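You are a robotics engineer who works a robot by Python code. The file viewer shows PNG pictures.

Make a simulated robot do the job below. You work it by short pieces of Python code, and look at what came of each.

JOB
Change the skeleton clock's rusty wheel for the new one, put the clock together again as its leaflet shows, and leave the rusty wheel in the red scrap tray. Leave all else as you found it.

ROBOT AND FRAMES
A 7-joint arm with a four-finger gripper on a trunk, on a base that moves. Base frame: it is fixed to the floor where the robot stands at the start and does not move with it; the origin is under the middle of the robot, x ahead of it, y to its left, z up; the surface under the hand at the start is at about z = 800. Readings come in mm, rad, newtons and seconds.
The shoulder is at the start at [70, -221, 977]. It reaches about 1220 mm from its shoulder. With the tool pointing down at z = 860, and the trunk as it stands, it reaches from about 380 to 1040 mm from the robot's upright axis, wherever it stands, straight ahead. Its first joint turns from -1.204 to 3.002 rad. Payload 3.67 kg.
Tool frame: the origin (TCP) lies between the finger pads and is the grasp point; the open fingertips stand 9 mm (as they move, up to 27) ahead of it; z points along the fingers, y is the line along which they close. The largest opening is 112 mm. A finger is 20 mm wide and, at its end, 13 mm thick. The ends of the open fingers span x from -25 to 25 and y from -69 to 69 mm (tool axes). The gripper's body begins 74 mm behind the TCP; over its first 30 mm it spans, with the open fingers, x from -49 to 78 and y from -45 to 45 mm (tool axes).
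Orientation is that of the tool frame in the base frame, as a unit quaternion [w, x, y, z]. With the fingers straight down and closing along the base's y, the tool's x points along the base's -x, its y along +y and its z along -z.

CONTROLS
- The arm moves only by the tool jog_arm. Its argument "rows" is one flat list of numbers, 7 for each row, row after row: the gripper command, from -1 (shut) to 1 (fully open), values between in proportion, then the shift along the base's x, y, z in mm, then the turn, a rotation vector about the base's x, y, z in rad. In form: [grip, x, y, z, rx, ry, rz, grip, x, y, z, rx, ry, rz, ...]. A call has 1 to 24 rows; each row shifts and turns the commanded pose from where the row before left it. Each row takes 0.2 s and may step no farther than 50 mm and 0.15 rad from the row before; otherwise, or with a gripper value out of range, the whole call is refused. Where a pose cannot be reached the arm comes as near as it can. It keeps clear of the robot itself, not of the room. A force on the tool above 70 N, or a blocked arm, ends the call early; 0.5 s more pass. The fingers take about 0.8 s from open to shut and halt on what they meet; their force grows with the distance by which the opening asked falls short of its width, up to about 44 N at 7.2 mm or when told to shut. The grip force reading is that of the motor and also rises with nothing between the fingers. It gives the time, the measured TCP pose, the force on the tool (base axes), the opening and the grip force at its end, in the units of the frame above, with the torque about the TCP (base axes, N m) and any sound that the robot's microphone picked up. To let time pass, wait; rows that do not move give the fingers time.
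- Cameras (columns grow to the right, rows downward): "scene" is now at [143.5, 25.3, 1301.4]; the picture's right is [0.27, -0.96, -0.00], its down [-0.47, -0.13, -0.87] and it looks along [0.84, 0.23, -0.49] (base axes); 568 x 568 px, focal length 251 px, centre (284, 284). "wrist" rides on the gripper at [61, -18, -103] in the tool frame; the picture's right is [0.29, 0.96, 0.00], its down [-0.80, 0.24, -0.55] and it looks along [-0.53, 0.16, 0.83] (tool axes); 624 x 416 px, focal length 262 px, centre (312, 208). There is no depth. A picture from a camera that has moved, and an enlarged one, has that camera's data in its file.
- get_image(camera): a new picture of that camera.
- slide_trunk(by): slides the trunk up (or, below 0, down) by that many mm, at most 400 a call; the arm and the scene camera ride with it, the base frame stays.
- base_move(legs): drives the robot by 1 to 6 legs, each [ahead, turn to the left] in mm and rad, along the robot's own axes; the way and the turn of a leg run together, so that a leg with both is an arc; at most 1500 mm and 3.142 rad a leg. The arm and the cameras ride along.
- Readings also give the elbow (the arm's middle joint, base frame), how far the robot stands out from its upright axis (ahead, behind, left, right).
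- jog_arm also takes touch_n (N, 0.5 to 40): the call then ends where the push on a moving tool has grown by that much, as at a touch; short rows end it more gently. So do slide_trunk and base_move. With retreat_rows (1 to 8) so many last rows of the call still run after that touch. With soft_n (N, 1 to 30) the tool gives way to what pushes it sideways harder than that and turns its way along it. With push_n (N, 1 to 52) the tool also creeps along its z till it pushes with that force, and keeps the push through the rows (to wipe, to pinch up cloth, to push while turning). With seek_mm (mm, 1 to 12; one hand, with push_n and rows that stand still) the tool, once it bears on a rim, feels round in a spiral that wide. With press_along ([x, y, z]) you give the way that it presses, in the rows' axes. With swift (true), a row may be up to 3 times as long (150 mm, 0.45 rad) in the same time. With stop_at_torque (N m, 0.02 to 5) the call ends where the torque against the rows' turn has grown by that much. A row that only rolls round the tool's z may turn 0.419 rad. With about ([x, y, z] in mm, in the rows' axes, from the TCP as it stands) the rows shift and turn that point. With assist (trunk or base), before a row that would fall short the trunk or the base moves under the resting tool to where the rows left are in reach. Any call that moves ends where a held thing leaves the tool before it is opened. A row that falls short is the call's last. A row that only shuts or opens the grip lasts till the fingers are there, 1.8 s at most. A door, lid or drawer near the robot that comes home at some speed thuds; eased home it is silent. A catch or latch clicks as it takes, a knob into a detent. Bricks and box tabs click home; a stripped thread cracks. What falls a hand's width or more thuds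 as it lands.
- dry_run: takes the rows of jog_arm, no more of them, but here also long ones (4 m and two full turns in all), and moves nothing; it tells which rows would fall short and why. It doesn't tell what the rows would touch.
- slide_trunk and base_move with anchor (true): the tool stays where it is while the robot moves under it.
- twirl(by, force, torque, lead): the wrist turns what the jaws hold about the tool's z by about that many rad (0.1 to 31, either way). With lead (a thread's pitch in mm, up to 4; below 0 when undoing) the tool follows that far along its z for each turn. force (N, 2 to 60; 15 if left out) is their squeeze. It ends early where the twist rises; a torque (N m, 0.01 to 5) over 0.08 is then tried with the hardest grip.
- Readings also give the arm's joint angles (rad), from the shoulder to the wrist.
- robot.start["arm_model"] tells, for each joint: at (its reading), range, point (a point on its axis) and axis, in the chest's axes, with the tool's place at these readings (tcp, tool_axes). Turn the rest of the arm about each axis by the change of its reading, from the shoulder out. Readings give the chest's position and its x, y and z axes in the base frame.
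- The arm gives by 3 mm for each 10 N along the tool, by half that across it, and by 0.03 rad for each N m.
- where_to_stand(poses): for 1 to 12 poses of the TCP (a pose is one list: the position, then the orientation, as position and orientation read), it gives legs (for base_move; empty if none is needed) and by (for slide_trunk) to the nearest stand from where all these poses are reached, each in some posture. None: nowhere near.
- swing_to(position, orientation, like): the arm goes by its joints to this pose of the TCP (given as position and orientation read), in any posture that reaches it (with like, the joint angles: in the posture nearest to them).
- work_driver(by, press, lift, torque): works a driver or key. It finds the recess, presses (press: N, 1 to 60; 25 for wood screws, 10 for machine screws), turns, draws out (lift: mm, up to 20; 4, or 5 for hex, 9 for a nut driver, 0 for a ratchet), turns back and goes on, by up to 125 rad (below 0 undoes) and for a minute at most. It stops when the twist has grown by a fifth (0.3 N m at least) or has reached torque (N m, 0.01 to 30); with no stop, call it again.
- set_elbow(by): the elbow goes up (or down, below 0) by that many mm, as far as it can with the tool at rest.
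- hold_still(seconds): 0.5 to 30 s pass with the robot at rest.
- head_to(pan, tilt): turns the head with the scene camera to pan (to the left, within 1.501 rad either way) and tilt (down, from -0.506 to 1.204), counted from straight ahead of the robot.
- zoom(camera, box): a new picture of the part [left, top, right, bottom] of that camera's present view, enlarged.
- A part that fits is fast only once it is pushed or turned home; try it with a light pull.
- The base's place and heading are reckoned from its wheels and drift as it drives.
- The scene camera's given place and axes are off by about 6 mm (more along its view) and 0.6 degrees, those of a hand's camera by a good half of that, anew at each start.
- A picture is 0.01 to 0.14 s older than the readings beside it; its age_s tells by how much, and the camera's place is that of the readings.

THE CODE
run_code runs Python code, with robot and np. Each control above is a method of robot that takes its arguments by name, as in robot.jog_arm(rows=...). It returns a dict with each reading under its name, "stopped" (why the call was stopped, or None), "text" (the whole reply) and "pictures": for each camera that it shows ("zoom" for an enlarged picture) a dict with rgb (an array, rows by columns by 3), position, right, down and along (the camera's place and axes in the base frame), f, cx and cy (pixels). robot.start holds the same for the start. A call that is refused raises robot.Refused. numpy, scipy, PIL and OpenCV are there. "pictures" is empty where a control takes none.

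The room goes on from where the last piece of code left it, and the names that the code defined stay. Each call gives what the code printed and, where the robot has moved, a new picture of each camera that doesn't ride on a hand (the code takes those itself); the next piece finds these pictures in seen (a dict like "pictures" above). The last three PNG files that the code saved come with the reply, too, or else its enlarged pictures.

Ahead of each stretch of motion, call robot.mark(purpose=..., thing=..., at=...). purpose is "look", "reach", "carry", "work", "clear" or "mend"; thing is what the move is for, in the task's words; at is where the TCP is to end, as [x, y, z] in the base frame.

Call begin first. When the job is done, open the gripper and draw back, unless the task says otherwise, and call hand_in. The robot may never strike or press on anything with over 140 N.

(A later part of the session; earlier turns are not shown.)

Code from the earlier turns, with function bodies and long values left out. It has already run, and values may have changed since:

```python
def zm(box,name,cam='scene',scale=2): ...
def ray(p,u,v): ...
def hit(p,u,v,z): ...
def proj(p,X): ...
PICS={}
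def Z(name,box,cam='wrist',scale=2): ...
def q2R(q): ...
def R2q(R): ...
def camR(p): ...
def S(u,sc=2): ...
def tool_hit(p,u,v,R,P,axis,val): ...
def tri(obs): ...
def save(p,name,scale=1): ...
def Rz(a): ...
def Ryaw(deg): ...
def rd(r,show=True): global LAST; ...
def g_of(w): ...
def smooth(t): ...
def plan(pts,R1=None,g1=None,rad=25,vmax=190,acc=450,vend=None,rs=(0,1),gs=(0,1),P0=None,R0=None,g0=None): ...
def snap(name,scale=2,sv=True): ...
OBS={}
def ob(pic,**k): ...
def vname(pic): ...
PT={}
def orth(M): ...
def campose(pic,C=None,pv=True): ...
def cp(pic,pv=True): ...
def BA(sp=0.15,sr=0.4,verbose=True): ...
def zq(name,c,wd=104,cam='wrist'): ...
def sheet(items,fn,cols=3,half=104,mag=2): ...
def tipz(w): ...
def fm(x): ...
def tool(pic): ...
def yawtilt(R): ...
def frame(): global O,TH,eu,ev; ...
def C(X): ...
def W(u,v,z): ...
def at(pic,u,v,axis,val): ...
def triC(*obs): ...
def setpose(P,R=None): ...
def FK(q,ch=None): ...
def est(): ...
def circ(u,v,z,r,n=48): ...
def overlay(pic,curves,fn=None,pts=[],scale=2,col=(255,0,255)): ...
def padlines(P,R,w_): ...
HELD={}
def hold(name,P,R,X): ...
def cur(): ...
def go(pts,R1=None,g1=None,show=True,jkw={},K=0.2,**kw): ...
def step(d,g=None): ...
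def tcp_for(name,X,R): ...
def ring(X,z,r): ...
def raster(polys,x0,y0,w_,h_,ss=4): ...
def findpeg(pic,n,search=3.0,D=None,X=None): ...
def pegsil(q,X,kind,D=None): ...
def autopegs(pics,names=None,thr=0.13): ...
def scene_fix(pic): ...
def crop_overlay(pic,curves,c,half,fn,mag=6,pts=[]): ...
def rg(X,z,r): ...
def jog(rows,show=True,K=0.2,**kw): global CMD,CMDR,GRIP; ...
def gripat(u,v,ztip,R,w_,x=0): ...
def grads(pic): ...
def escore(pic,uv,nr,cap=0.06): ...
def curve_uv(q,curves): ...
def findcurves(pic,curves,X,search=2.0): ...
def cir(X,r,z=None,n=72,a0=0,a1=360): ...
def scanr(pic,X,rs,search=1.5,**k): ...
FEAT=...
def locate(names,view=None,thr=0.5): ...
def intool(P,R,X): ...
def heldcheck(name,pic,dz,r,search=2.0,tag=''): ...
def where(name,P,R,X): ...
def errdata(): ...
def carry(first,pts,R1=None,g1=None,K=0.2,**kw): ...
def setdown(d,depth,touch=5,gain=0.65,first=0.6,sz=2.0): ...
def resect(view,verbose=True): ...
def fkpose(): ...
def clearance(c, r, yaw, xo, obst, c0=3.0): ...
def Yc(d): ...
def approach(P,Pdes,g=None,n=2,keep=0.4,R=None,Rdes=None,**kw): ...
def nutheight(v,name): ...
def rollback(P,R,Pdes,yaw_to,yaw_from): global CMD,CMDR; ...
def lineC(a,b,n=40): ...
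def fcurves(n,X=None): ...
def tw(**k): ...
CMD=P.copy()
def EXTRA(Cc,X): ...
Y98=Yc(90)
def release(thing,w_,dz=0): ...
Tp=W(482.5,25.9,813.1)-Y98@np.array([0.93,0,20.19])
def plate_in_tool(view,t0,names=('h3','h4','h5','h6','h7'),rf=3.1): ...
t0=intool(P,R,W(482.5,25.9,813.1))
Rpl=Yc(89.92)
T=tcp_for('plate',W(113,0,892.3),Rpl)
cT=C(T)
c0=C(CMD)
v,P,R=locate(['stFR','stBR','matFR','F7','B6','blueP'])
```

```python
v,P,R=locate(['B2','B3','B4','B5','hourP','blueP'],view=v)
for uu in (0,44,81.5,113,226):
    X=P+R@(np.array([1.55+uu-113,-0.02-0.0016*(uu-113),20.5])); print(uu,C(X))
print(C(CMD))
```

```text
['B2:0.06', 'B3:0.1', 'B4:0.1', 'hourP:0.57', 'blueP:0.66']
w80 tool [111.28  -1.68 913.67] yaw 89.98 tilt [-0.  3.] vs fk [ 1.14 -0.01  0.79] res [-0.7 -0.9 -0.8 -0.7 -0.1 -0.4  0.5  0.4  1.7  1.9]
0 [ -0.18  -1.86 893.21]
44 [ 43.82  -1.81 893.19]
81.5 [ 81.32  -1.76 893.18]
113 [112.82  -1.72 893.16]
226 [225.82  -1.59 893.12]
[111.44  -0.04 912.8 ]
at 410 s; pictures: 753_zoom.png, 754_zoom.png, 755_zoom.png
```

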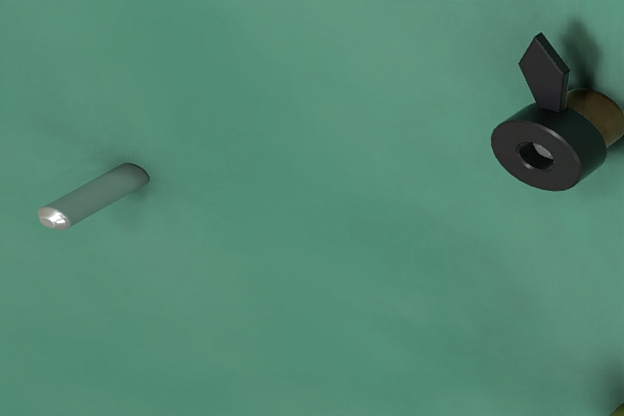

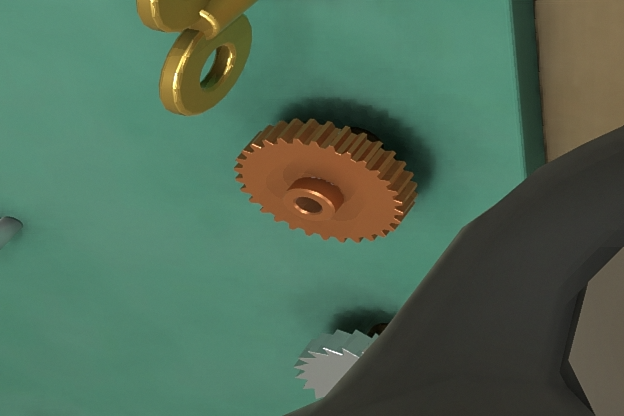

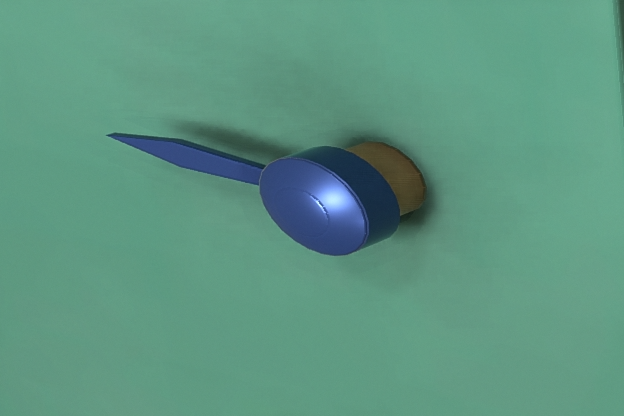

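```python
rows=[step((0.1,1.0,-1.0)),step((0,0,-1.6)),step((0,0,-2)),step((0,0,-2)),step((0,0,-2)),step((0,0,-2))]
r=jog(rows,K=0,touch_n=6)
v,P,R=locate(['B2','B3','B4','hourP','blueP'])
for uu in (0,113,226):
    X=P+R@(np.array([1.55+uu-113,-0.02-0.0016*(uu-113),20.5])); print(uu,C(X))
Z(v+'a',[230,120,390,320]); Z('s81a',[225,262,285,312],'scene',2)
```

```text
t 411.0 n 6 fk [110.34   0.4  902.4 ] rd [110.58   0.   902.4 ] e [-1.2  -0.56  0.2 ] er [0. 4. 0.] F [ 0.3  0.3 -2.8] M [-0.01, -0.04, -0.03] w 39.9 gf 38.3  
['B2:0.06', 'B3:0.09', 'hourP:0.57', 'blueP:0.65']
w81 tool [111.48   0.43 902.93] yaw 89.96 tilt [-0.  4.] vs fk [ 1.25 -0.29  0.67] res [-0.1 -0.6 -0.6 -0.2  2.5  2.  -0.5 -0.8]
0 [  0.03   0.25 882.46]
113 [113.03   0.36 882.43]
226 [226.03   0.47 882.41]
at 411 s; pictures: scene, w81a.png, s81a.png
```

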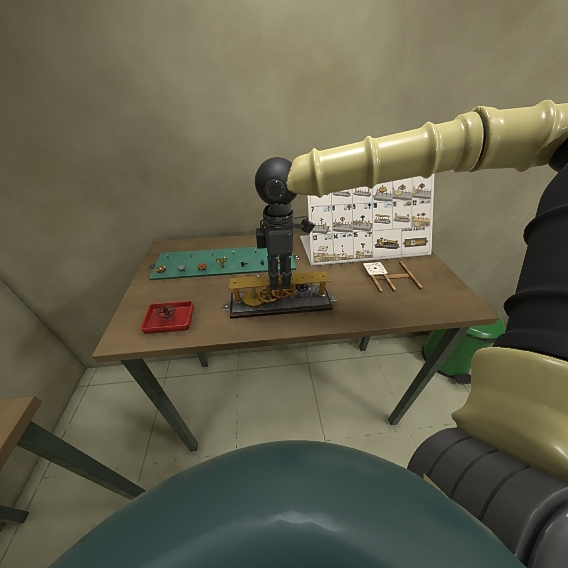

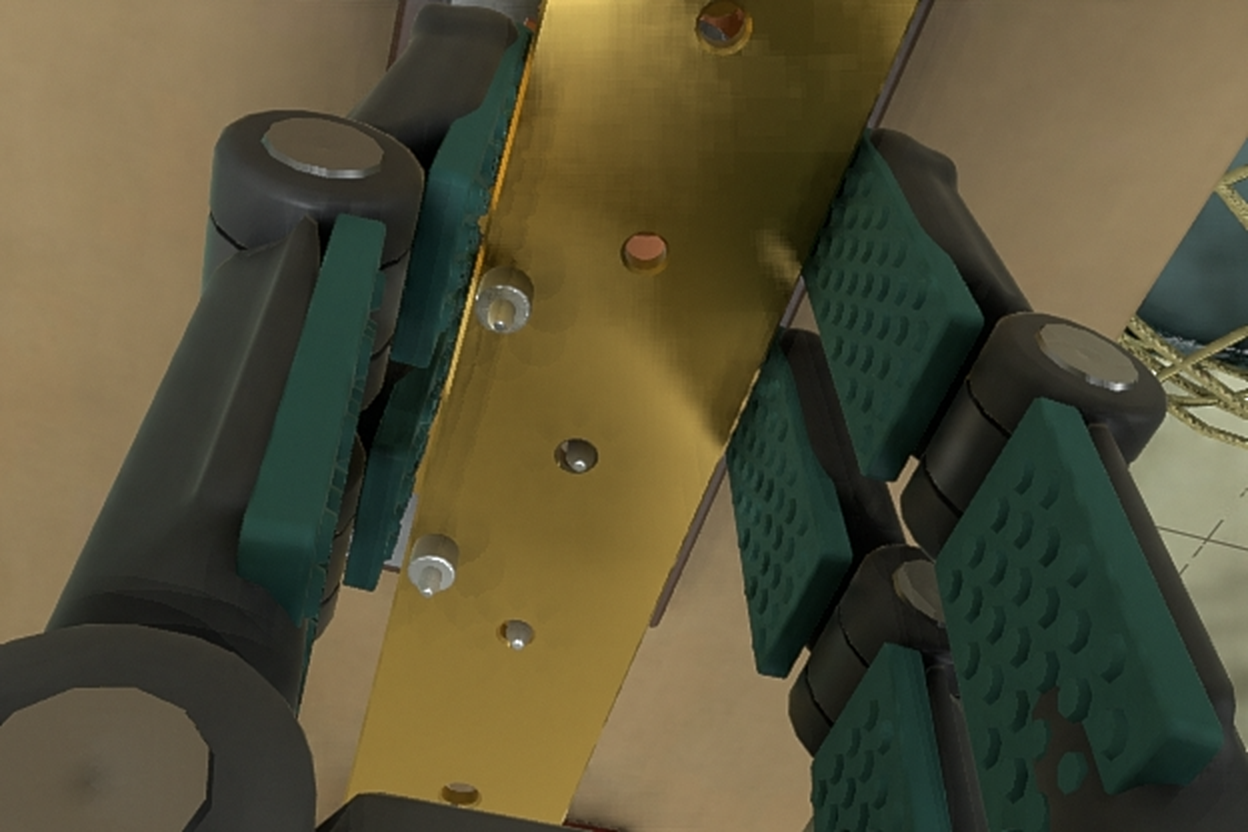

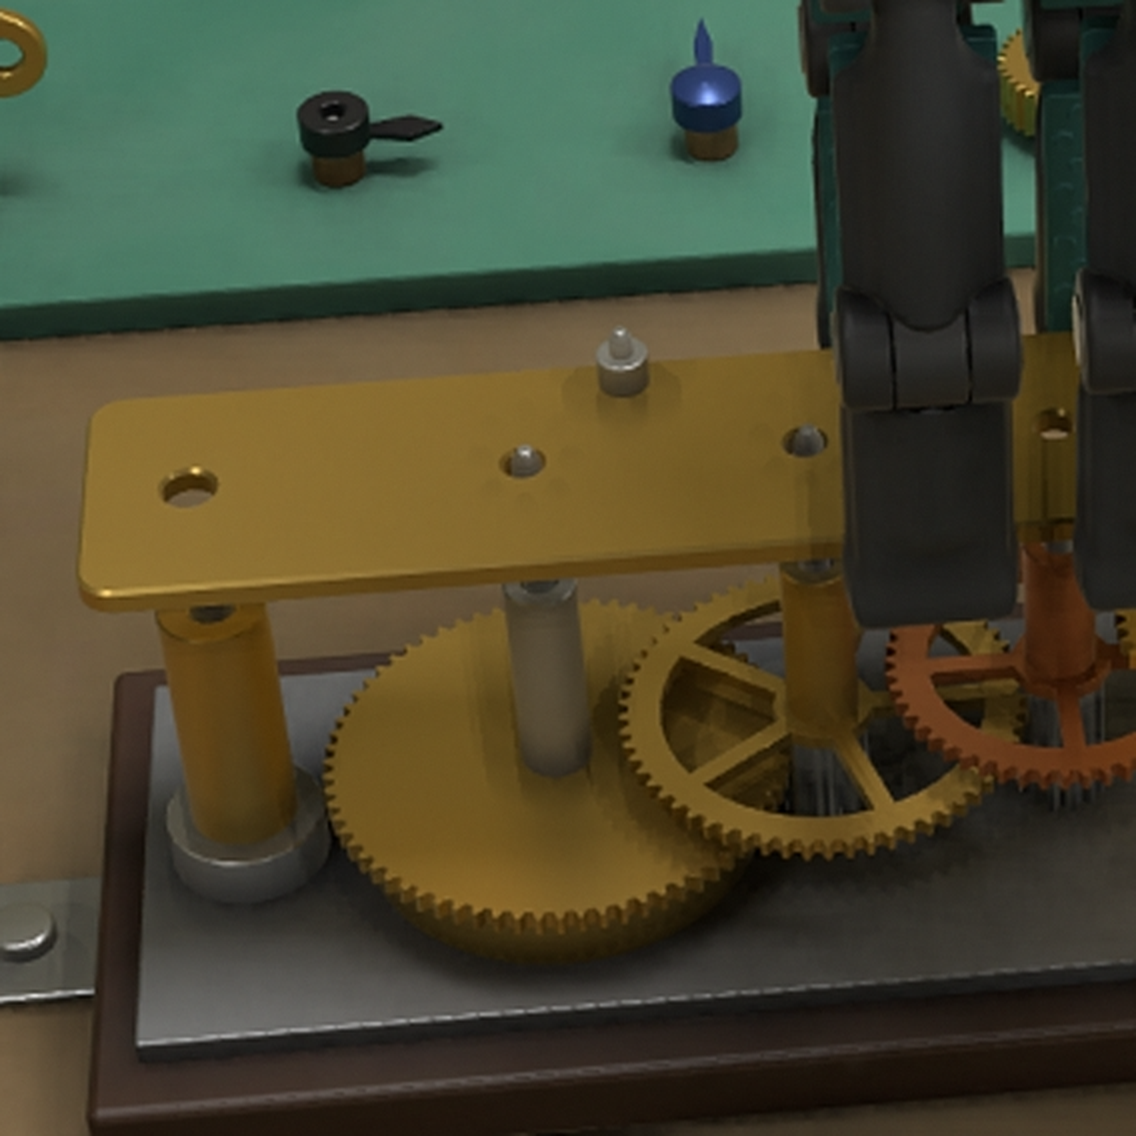

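```python
rows=[step((0,-0.4,-1.5))]+[step((0,0,-2.2))]*6+[step((0,0,-1.5))]*3
r=jog(rows,K=0,touch_n=8)
v,P,R=locate(['B2','B3','hourP','blueP'])
for uu in (0,113,226):
    X=P+R@(np.array([1.55+uu-113,-0.02-0.0016*(uu-113),20.5])); print(uu,C(X))
Z(v+'a',[200,20,480,320]); Z('s82a',[225,262,285,312],'scene',2); Z('s82b',[275,258,335,308],'scene',2)
```

```text
t 413.2 n 10 fk [110.32   0.29 886.19] rd [110.5    0.12 885.9 ] e [-1.22 -0.27  3.19] er [ 1.  2. -1.] F [3.  1.7 1.8] M [0.18, -0.01, 0.1] w 39.9 gf 38.3  
['B2:0.05', 'B3:0.08', 'hourP:0.57', 'blueP:0.68']
w82 tool [111.47  -0.18 886.35] yaw 89.95 tilt [-0.  3.] vs fk [ 1.19 -0.57  0.01] res [-0.1 -0.6 -0.4 -0.3  2.4  1.7 -0.6 -0.5]
0 [  0.01  -0.31 865.87]
113 [113.01  -0.22 865.85]
226 [226.01  -0.13 865.83]
at 413 s; pictures: scene, w82a.png, s82a.png, s82b.png
```

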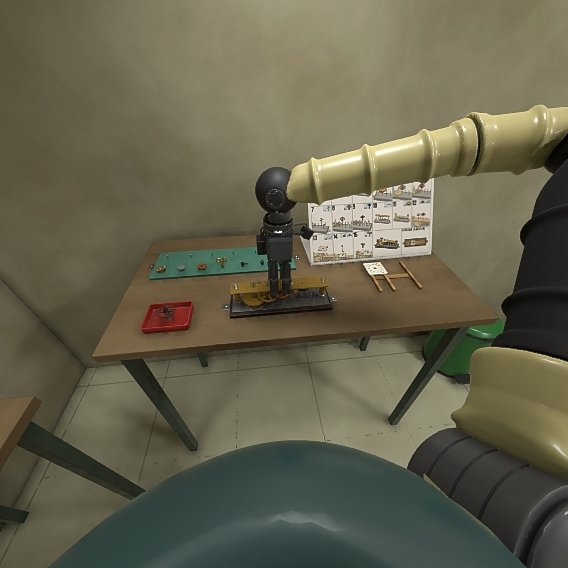

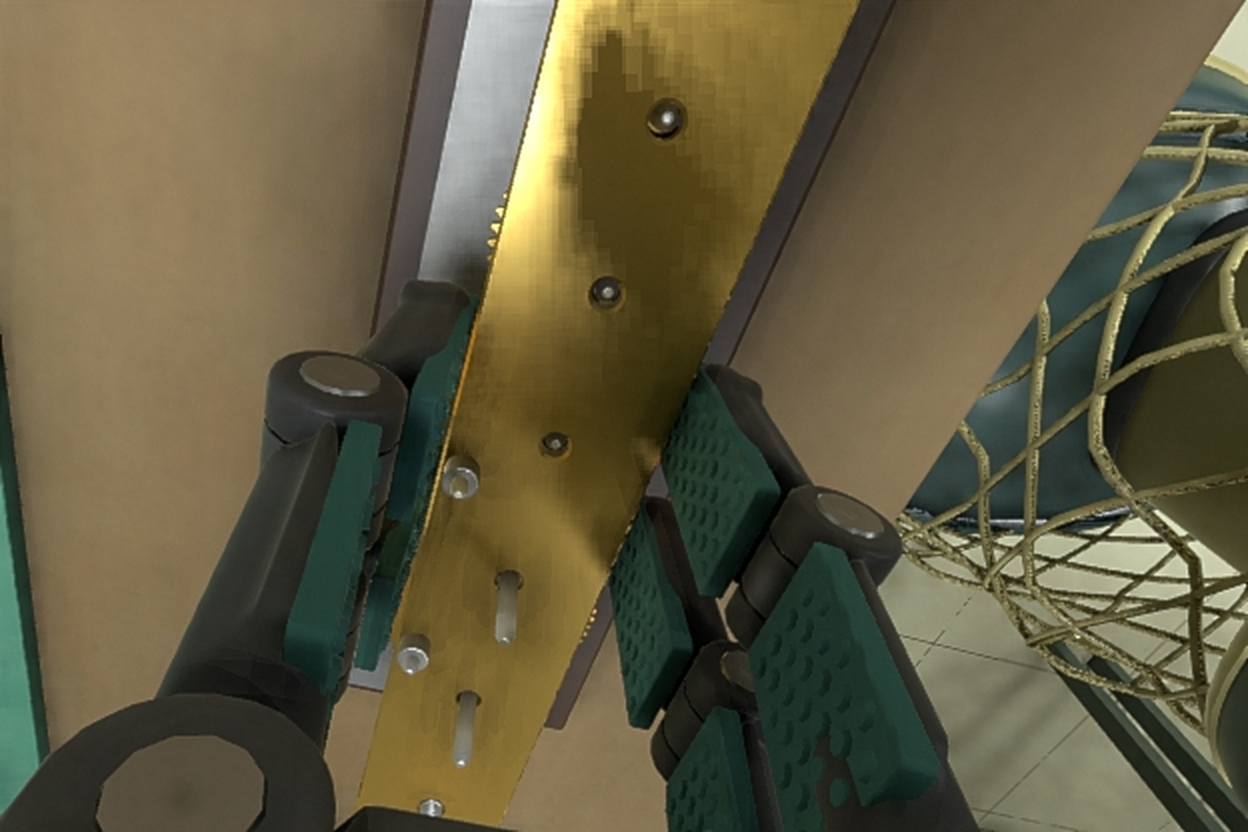

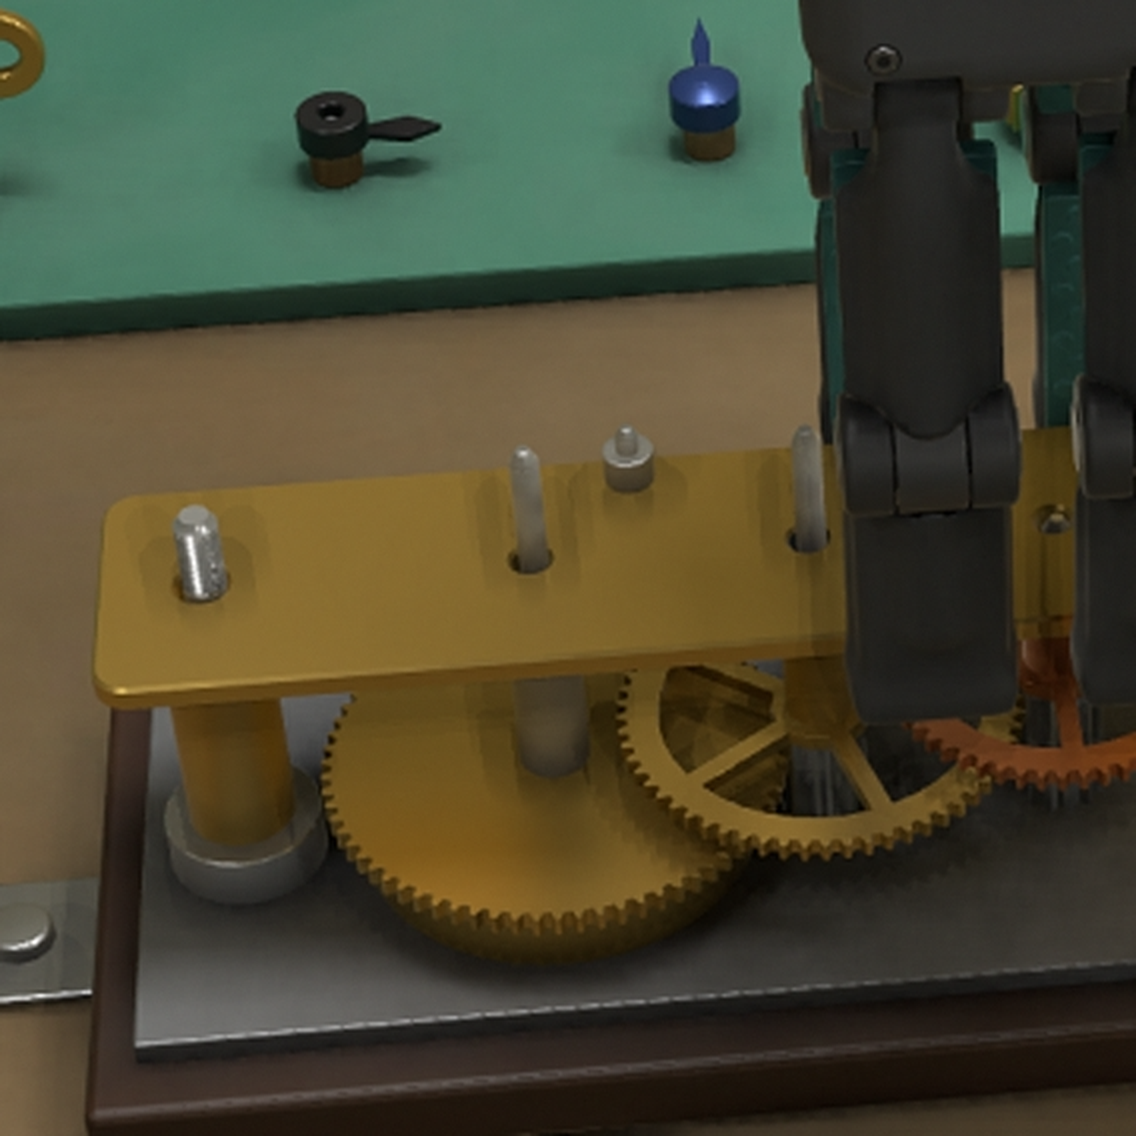

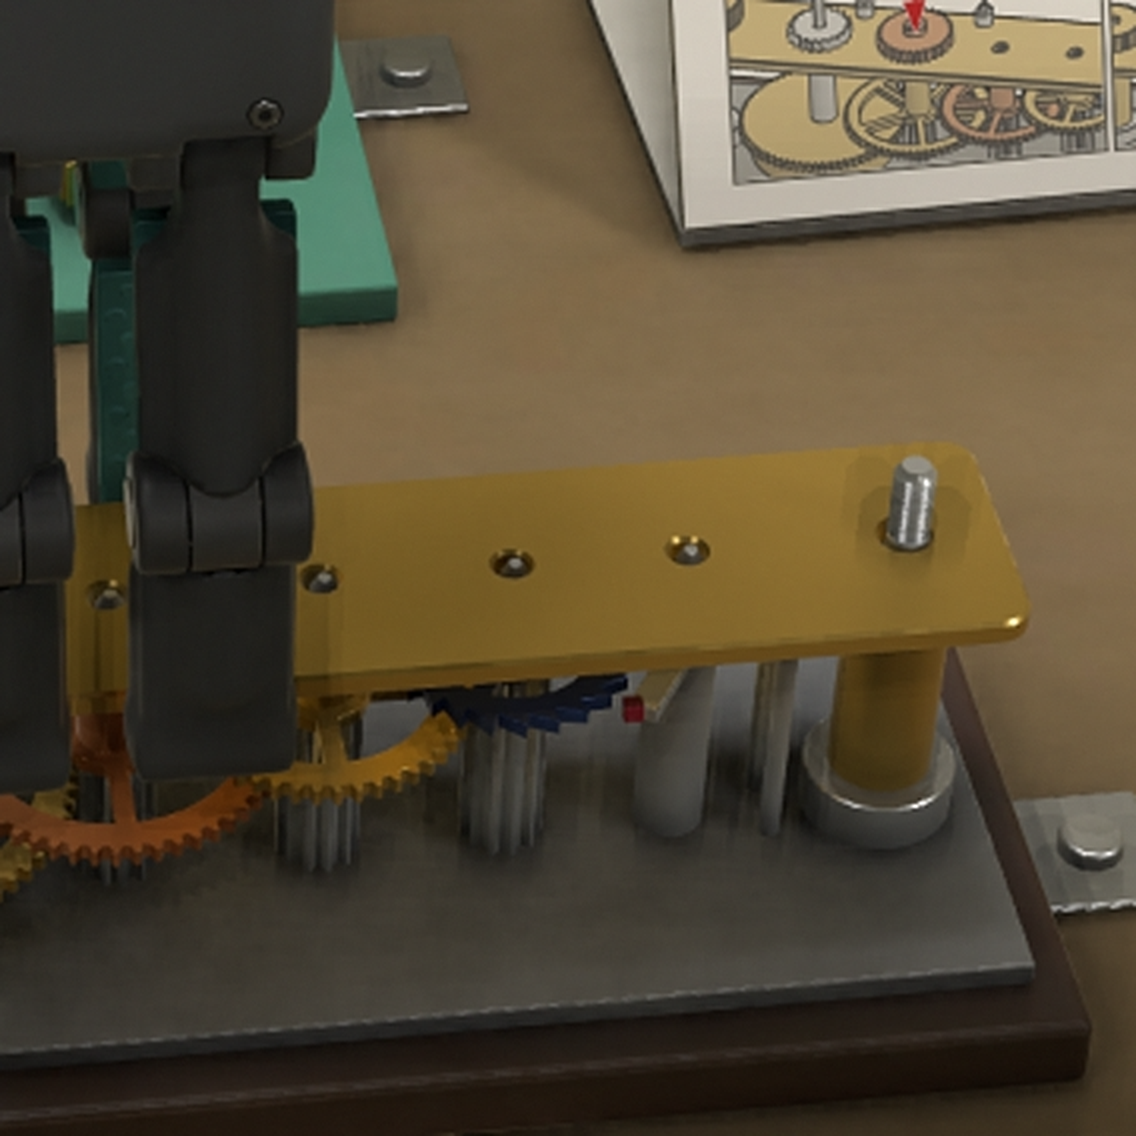

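```python
r=jog([step((0.3,0,-0.8)),step((0,0,-0.8)),step((0,0,-0.6))],K=0,touch_n=7)
Pf,Rf=fkpose(); dz=float(np.clip(Pf[2]-CMD[2]-0.5,0,5)); print(dz)
r=release('top plate',48,dz=dz)
v,P,R=locate(['B2','B3','hourP','blueP','h4','h5','h6'],thr=0.35)
Z(v+'a',[200,20,480,320]); save(PICS['w50a'],'b.png',2)
Z('s83b',[275,258,335,308],'scene',2)
```

```text
t 414.4 n 3 fk [110.81   0.62 886.26] rd [110.94   0.35 885.9 ] e [-1.03  0.06  0.  ] er [-0.  0. -0.] F [-0.7 -1.2 -0.8] M [0.01, 0.06, 0.0] w 39.9 gf 38.2 stopped in row 3 (touch) 
0.0
t 415.1 n 1 fk [111.12  -0.04 886.06] rd [111.57  -0.15 885.7 ] e [-0.72 -0.6  -0.2 ] er [2. 1. 1.] F [-0.2  0.3 -0.4] M [0.0, 0.02, -0.01] w 47.9 gf 0.1  
['B2:0.06', 'B3:0.09', 'hourP:0.57', 'blueP:0.67', 'h4:0.58', 'h5:0.52', 'h6:0.41']
w83 tool [111.84  -0.57 885.81] yaw 89.94 tilt [-0.  3.] vs fk [ 1.04 -0.56 -0.48] res [ 0.2 -0.7 -0.6 -0.   2.5  2.3 -0.6 -2.2  0.3 -0.1 -0.3  0.3  0.   0.4]
at 415 s; pictures: scene, w83a.png, b.png, s83b.png
```

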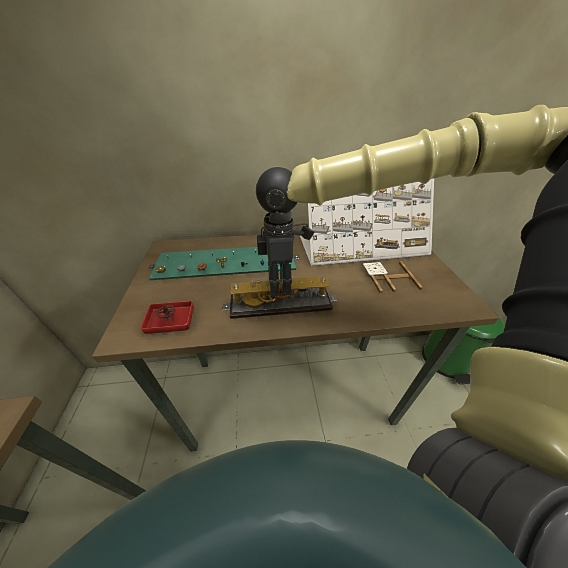

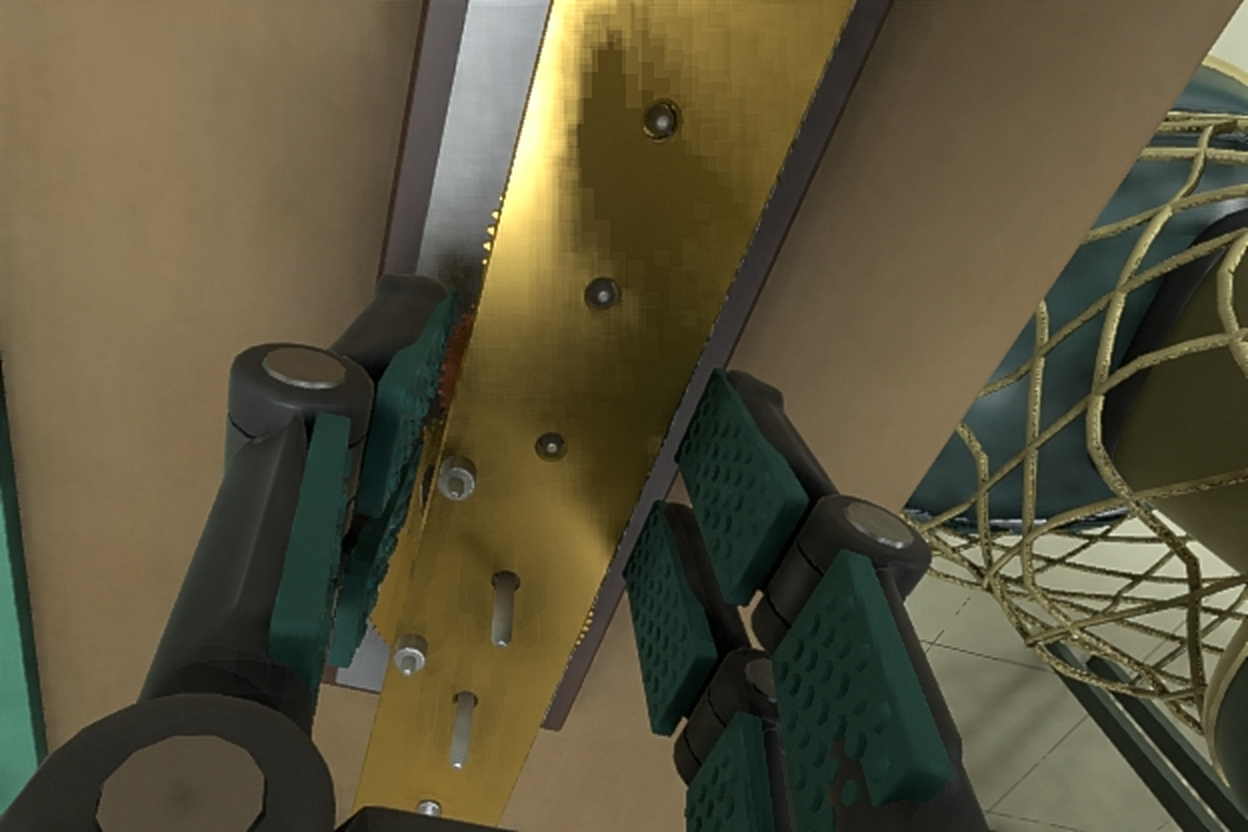

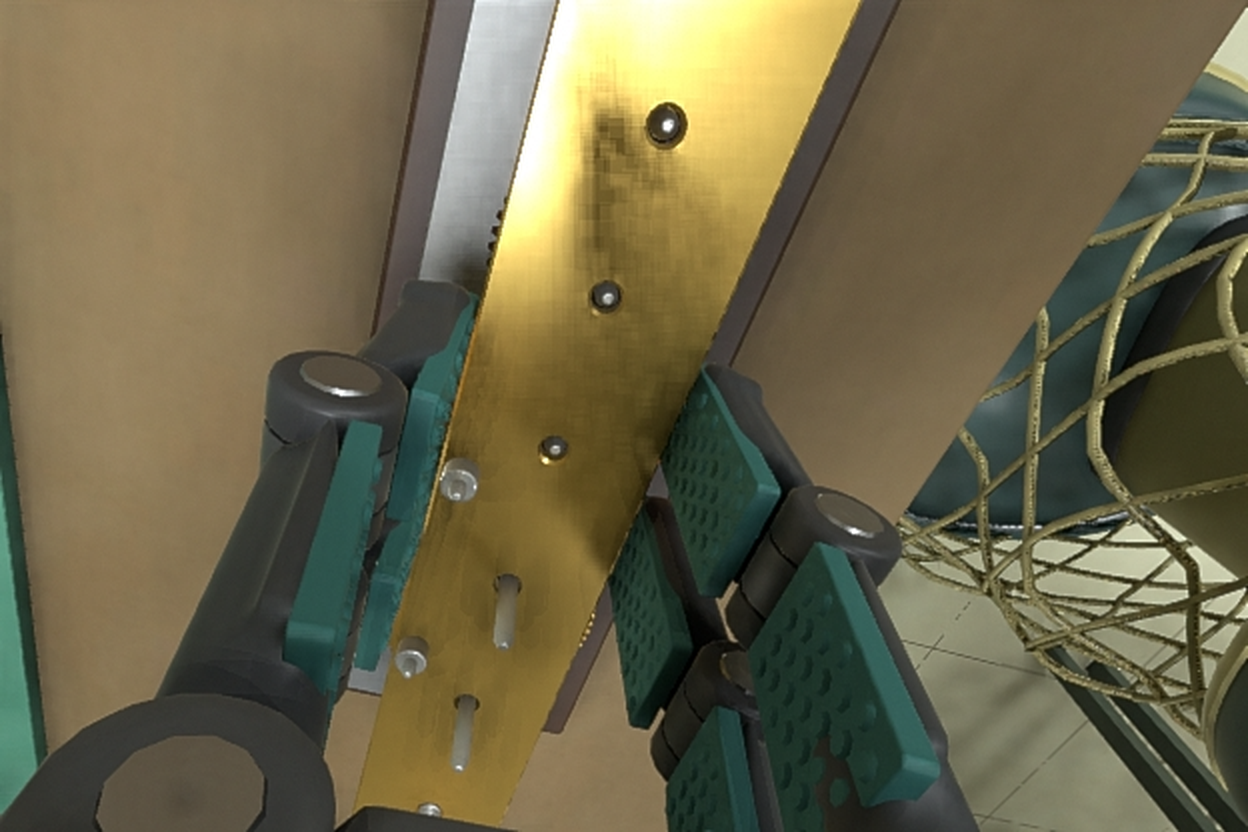

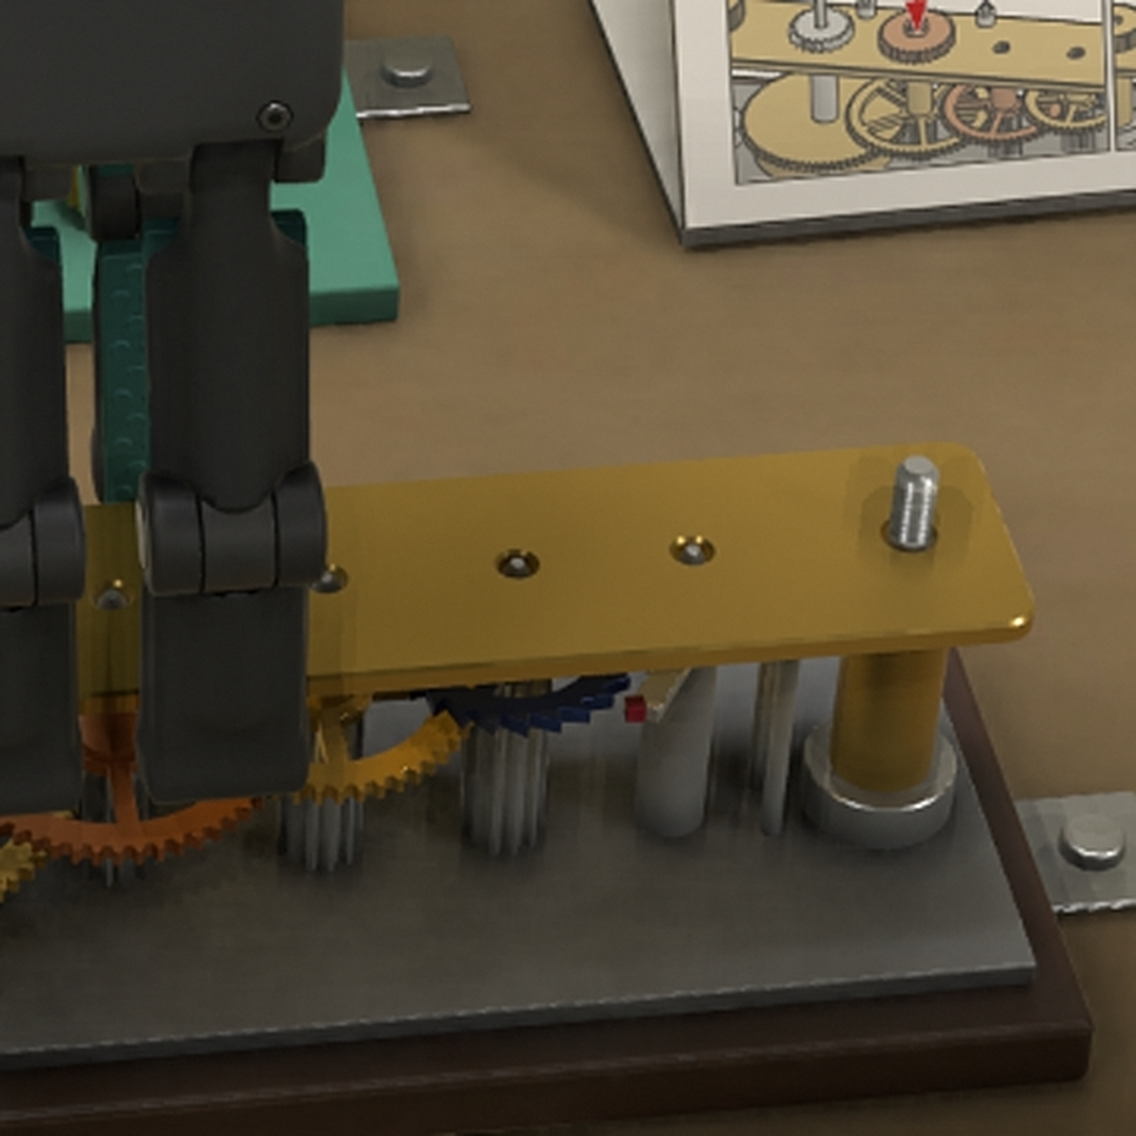

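```python
PT['nutRP']=np.r_[PT['F7'][:2],819.6]; FEAT['nutRP']=[(3.4,0)]
Tn=PT['nutRP']+[0,0,19.5]; c0=C(CMD); cT=C(Tn)
robot.mark(purpose='reach',thing='knurled nut',at=list(map(float,Tn)))
rows=[step((0,0,4)),step((0,0,10))]+plan([W(c0[0],c0[1],922),W(cT[0],cT[1],915),Tn+[0,0,12]],Y98,g_of(36),rad=[18,35],P0=CMD+[0,0,14],gs=(0.3,0.75),vend=250)
r=jog(rows)
v,P,R=locate(['nutRP','B6','B5','blueP','matFR','matBR','hourP'],thr=0.45)
print(intool(P,R,PT['nutRP']))
zq(v+'a',proj(cp(v),PT['nutRP']),wd=200)
overlay(v+'a',[cir(PT['nutRP'],3.4),cir(PT['nutRP'],13.7)]+padlines(P,R,36),'a.png')
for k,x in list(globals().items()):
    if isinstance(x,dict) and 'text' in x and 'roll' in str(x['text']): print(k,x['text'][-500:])
```

```text
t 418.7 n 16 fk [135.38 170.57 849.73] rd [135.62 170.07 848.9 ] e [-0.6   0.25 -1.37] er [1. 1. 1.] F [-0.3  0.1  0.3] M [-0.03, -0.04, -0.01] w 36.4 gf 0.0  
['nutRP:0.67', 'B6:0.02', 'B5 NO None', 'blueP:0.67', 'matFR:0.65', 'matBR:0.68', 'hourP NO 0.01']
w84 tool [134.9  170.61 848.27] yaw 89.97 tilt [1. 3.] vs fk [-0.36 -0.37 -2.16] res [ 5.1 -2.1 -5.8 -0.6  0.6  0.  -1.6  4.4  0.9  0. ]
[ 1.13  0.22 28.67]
at 419 s; pictures: scene, a.png
```

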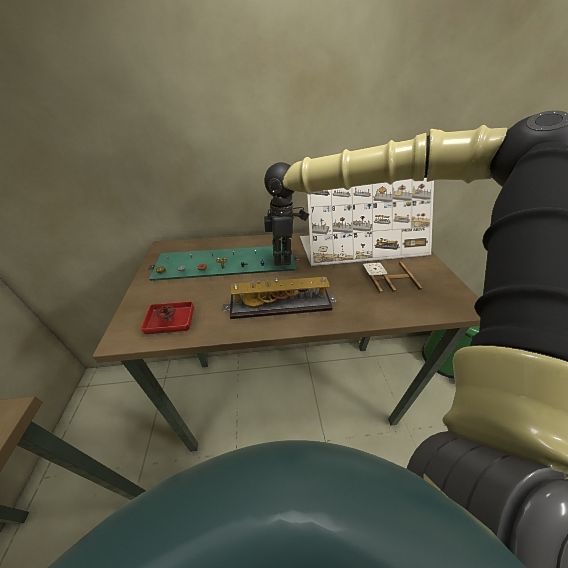

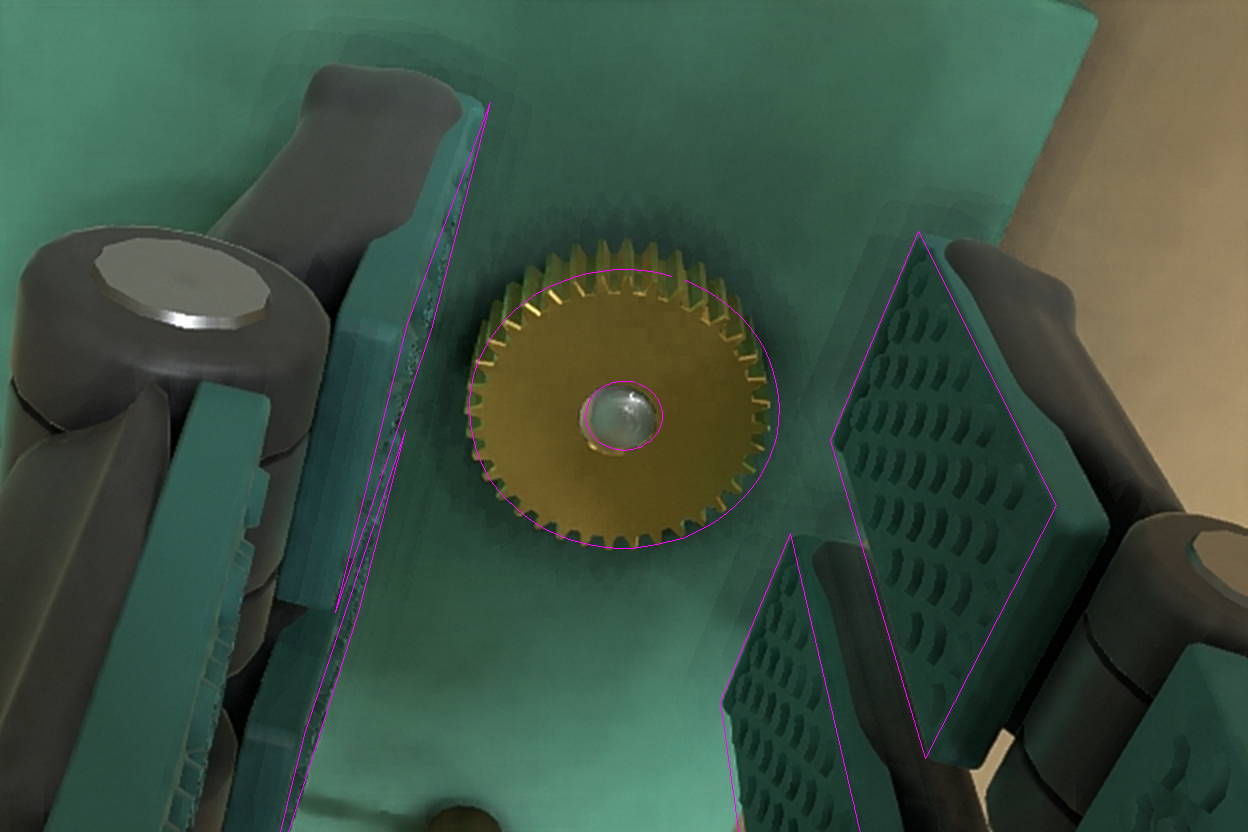

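```python
uvn=OBS.pop(v+'nutRP')['nutRP']
P,R=resect(v)
o,d=ray(cp(v+'nutRP'),uvn[0]/2,uvn[1]/2); Xn=o+d*(819.6-o[2])/d[2]; print(C(Xn), intool(P,R,Xn))
print([ (z,)+scanr(v+'a',o+d*(z-o[2])/d[2],[3.3,3.4,3.5],0.5)[:2] for z in (819,819.6,820.2)])
overlay(v+'a',[cir(Xn,3.4),cir(Xn,13.5)],'a.png')
```

```text
w84 tool [134.74 170.73 848.3 ] yaw 89.92 tilt [1. 3.] vs fk [-0.52 -0.26 -2.13] res [-4.8 -1.   2.  -0.6 -0.7  3.   1.4 -0.4]
[135.4  170.89 819.6 ] [ 0.68 -0.25 28.7 ]
[(819, 3.4, 0.66), (819.6, 3.4, 0.65), (820.2, 3.4, 0.65)]
at 419 s; pictures: a.png
```

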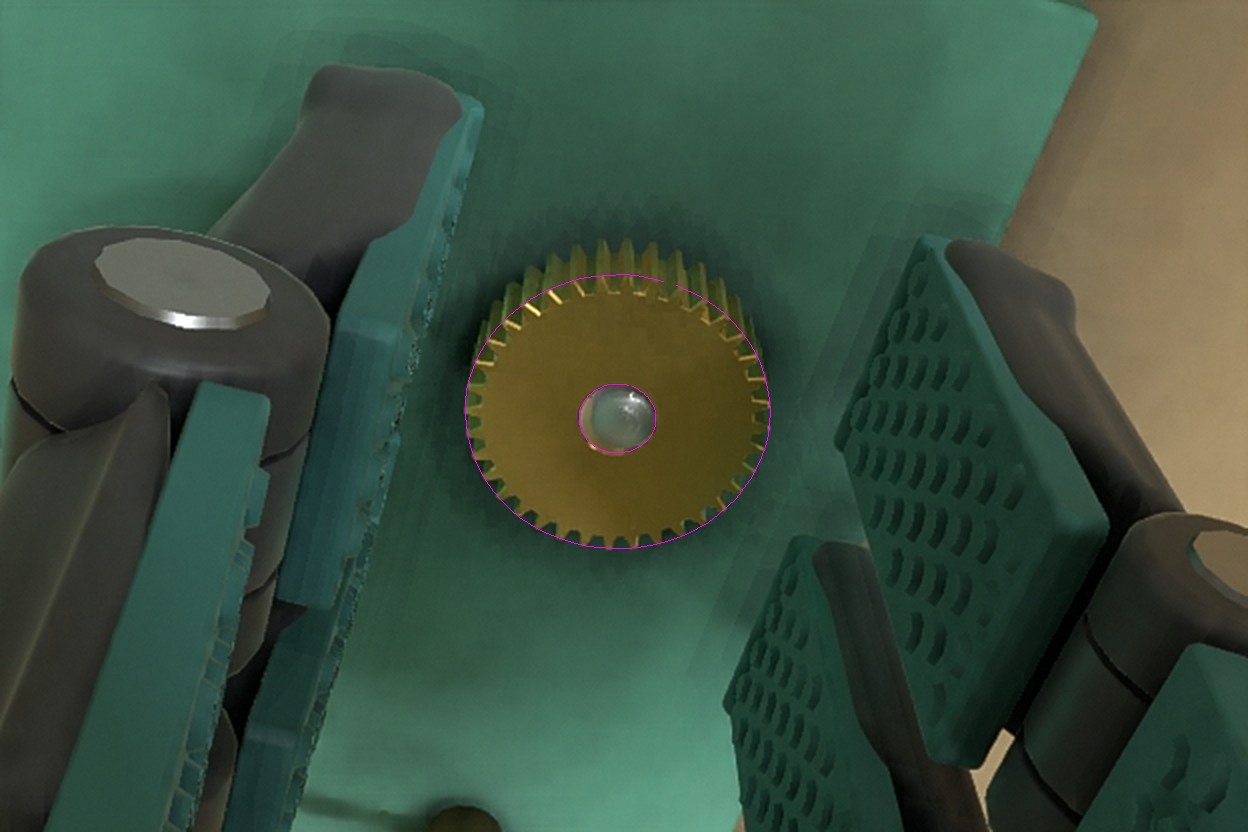

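```python
PT['nutRP']=Xn.copy()
r=approach(P,Xn+[0,0,19.7],g_of(33),n=3,keep=0.4)
v,P,R=locate(['nutRP','B6','blueP','matFR','matBR'],thr=0.45)
print(intool(P,R,Xn))
```

```text
t 419.7 n 3 fk [135.14 170.48 838.49] rd [135.5  170.59 837.9 ] e [-0.71 -0.27 -1.83] er [-0.  3.  0.] F [-0.5 -1.1  0.6] M [-0.01, -0.01, -0.04] w 33.4 gf 0.1  
['nutRP:0.66', 'B6:0.02', 'blueP:0.66', 'matFR:0.65', 'matBR:0.68']
w85 tool [134.55 170.51 837.54] yaw 89.88 tilt [0. 5.] vs fk [-0.35  0.23 -1.4 ] res [ 0.3 -0.2 -5.3 -0.8  2.  -0.3 -1.1  3.1  1.2 -0.5]
[ 0.86 -0.47 17.94]
at 420 s; pictures: scene, 803_zoom.png, 804_zoom.png, 805_zoom.png
```

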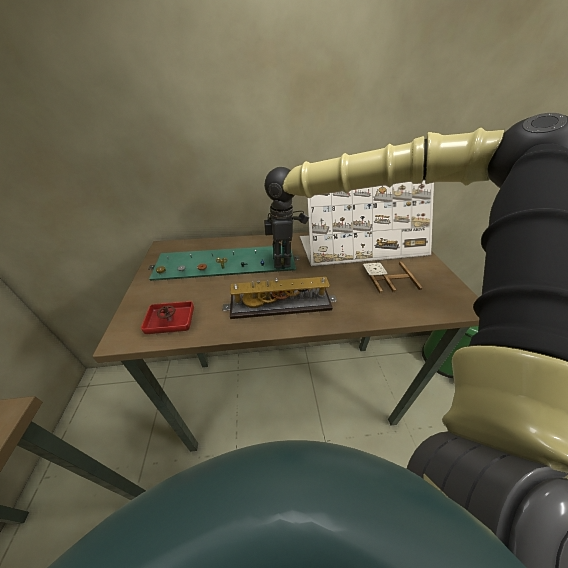

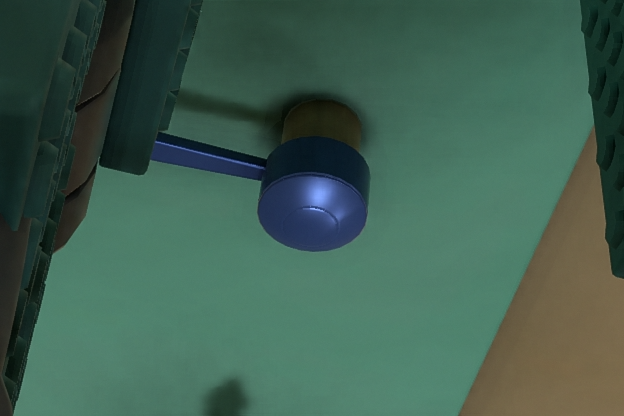

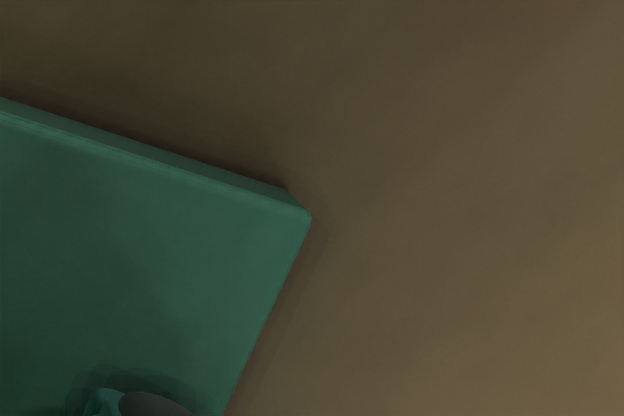

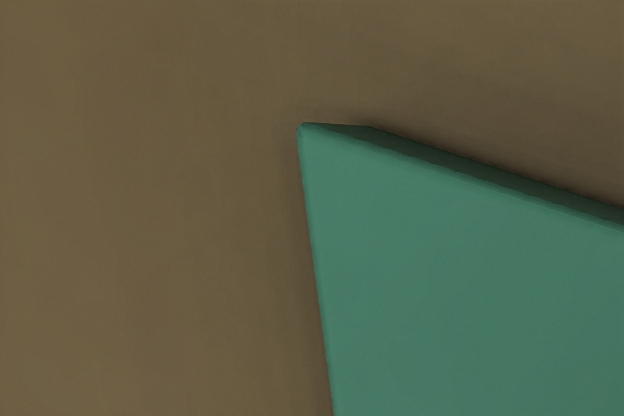

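```python
r=jog([step((0.3,0.2,0.8),g_of(29)),step((0,0,0),g_of(17))],K=0)
v,P,R=locate(['B6','blueP','matFR','matBR'],thr=0.45)
zq(v+'a',proj(cp(v),Xn),wd=104)
a=findcurves(v+'a',[cir(Xn,3.4)],Xn); o,d=ray(cp(v+'a'),*a[0]); Xn2=o+d*(819.6-o[2])/d[2]; print(a[1],intool(P,R,Xn2))
overlay(v+'a',[cir(Xn2,3.4),cir(Xn2,13.5)],'a.png')
```

```text
t 421.0 n 2 fk [134.97 170.95 840.09] rd [134.97 171.08 840.  ] e [-1.18  0.   -1.02] er [1. 1. 1.] F [-0.7 -0.9  0.7] M [0.01, 0.11, -0.02] w 23.1 gf 29.8  
['B6:0.02', 'blueP:0.66', 'matFR:0.65', 'matBR:0.68']
w86 tool [135.29 170.89 838.87] yaw 89.88 tilt [2. 2.] vs fk [ 0.2   0.15 -1.17] res [-4.  -1.1  2.7  0.  -1.3  2.   1.6 -0.8]
0.6952203331722466 [-0.04 -0.12 19.27]
at 421 s; pictures: scene, a.png
```

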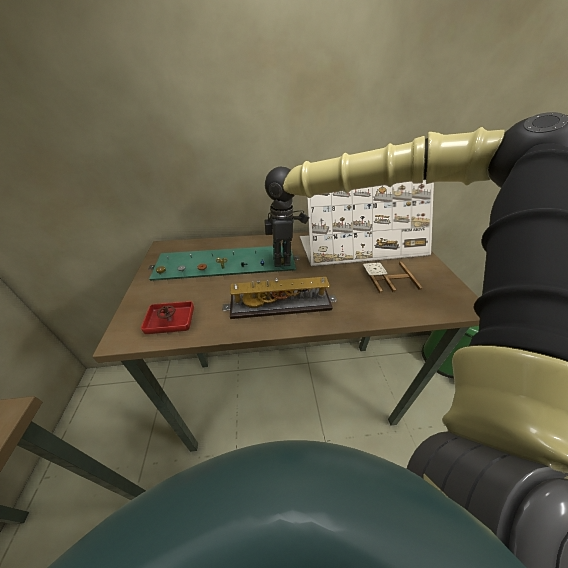

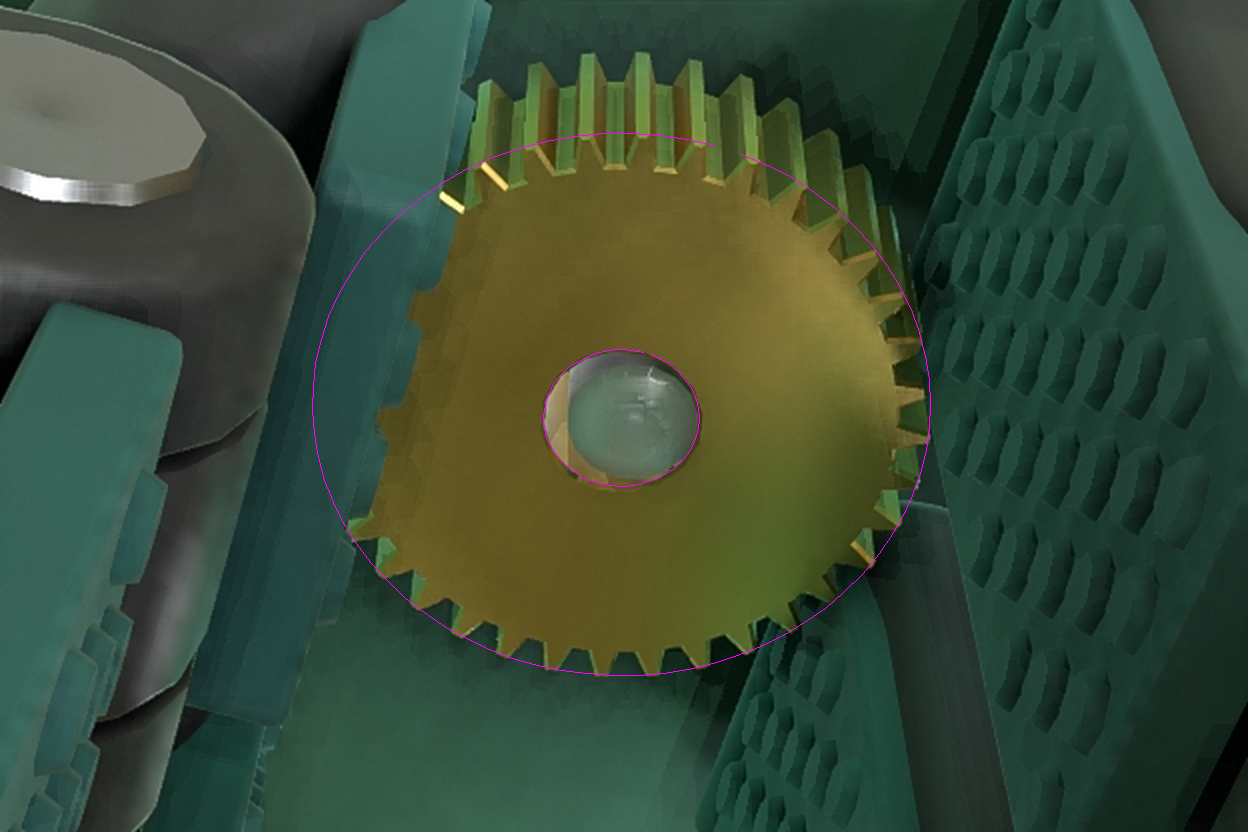

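```python
HELD['nutR']=dict(t=np.array([-0.05,-0.1,19.5]),P=P.copy(),R=R.copy())
T=tcp_for('nutR',W(226,-0.08,877.2+3.5+13.2),Y98); cT=C(T); c0=C(CMD)
robot.mark(purpose='carry',thing='knurled nut',at=list(map(float,tcp_for('nutR',W(226,-0.08,882.4),Y98))))
r=carry([3,6,9],[W(c0[0],c0[1],915),W(cT[0],cT[1],934),T],Y98,rad=[30,14],vend=150)
v,P,R=locate(['h4','h5','h6','h7','stFR','stBR','matFR','blueP'],thr=0.4)
d=where('nutR',P,R,W(226,-0.08,882.4))
Xh=P+R@HELD['nutR']['t']; zq(v+'a',proj(cp(v),Xh),wd=130); heldcheck('nutR',v+'a',0,3.4)
overlay(v+'a',[cir(Xh,3.4),cir(PT['studR'],2.9)],'a.png')
Z('s87b',[290,255,340,305],'scene',2)
```

```text
t 425.0 n 18 fk [227.09   0.69 912.98] rd [227.14  -0.35 912.9 ] e [ 1.04  0.87 -0.42] er [-1.  2. -0.] F [ 0.3 -0.6 -0.8] M [-0.01, 0.0, -0.01] w 23.1 gf 26.2  
['h4:0.58', 'h5:0.67', 'h6:0.68', 'h7:0.53', 'stFR:0.66', 'stBR:0.8', 'matFR:0.78', 'blueP:0.68']
w87 tool [227.31  -0.03 912.61] yaw 89.88 tilt [-1.  3.] vs fk [ 0.16 -1.68 -0.33] res [ 1.   0.5  0.6 -0.1  0.6 -0.8  0.7 -1.  -0.3  5.8 -2.4 -0.7  0.7  0.8 -1.8 -1.1]
nutR at [227.28   0.02 893.11] to go [ -1.28  -0.1  -10.71]
nutR in tool [-0.19  0.03 19.5 ] was [-0.05 -0.1  19.5 ] score 0.69
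at 425 s; pictures: scene, a.png, s87b.png
```

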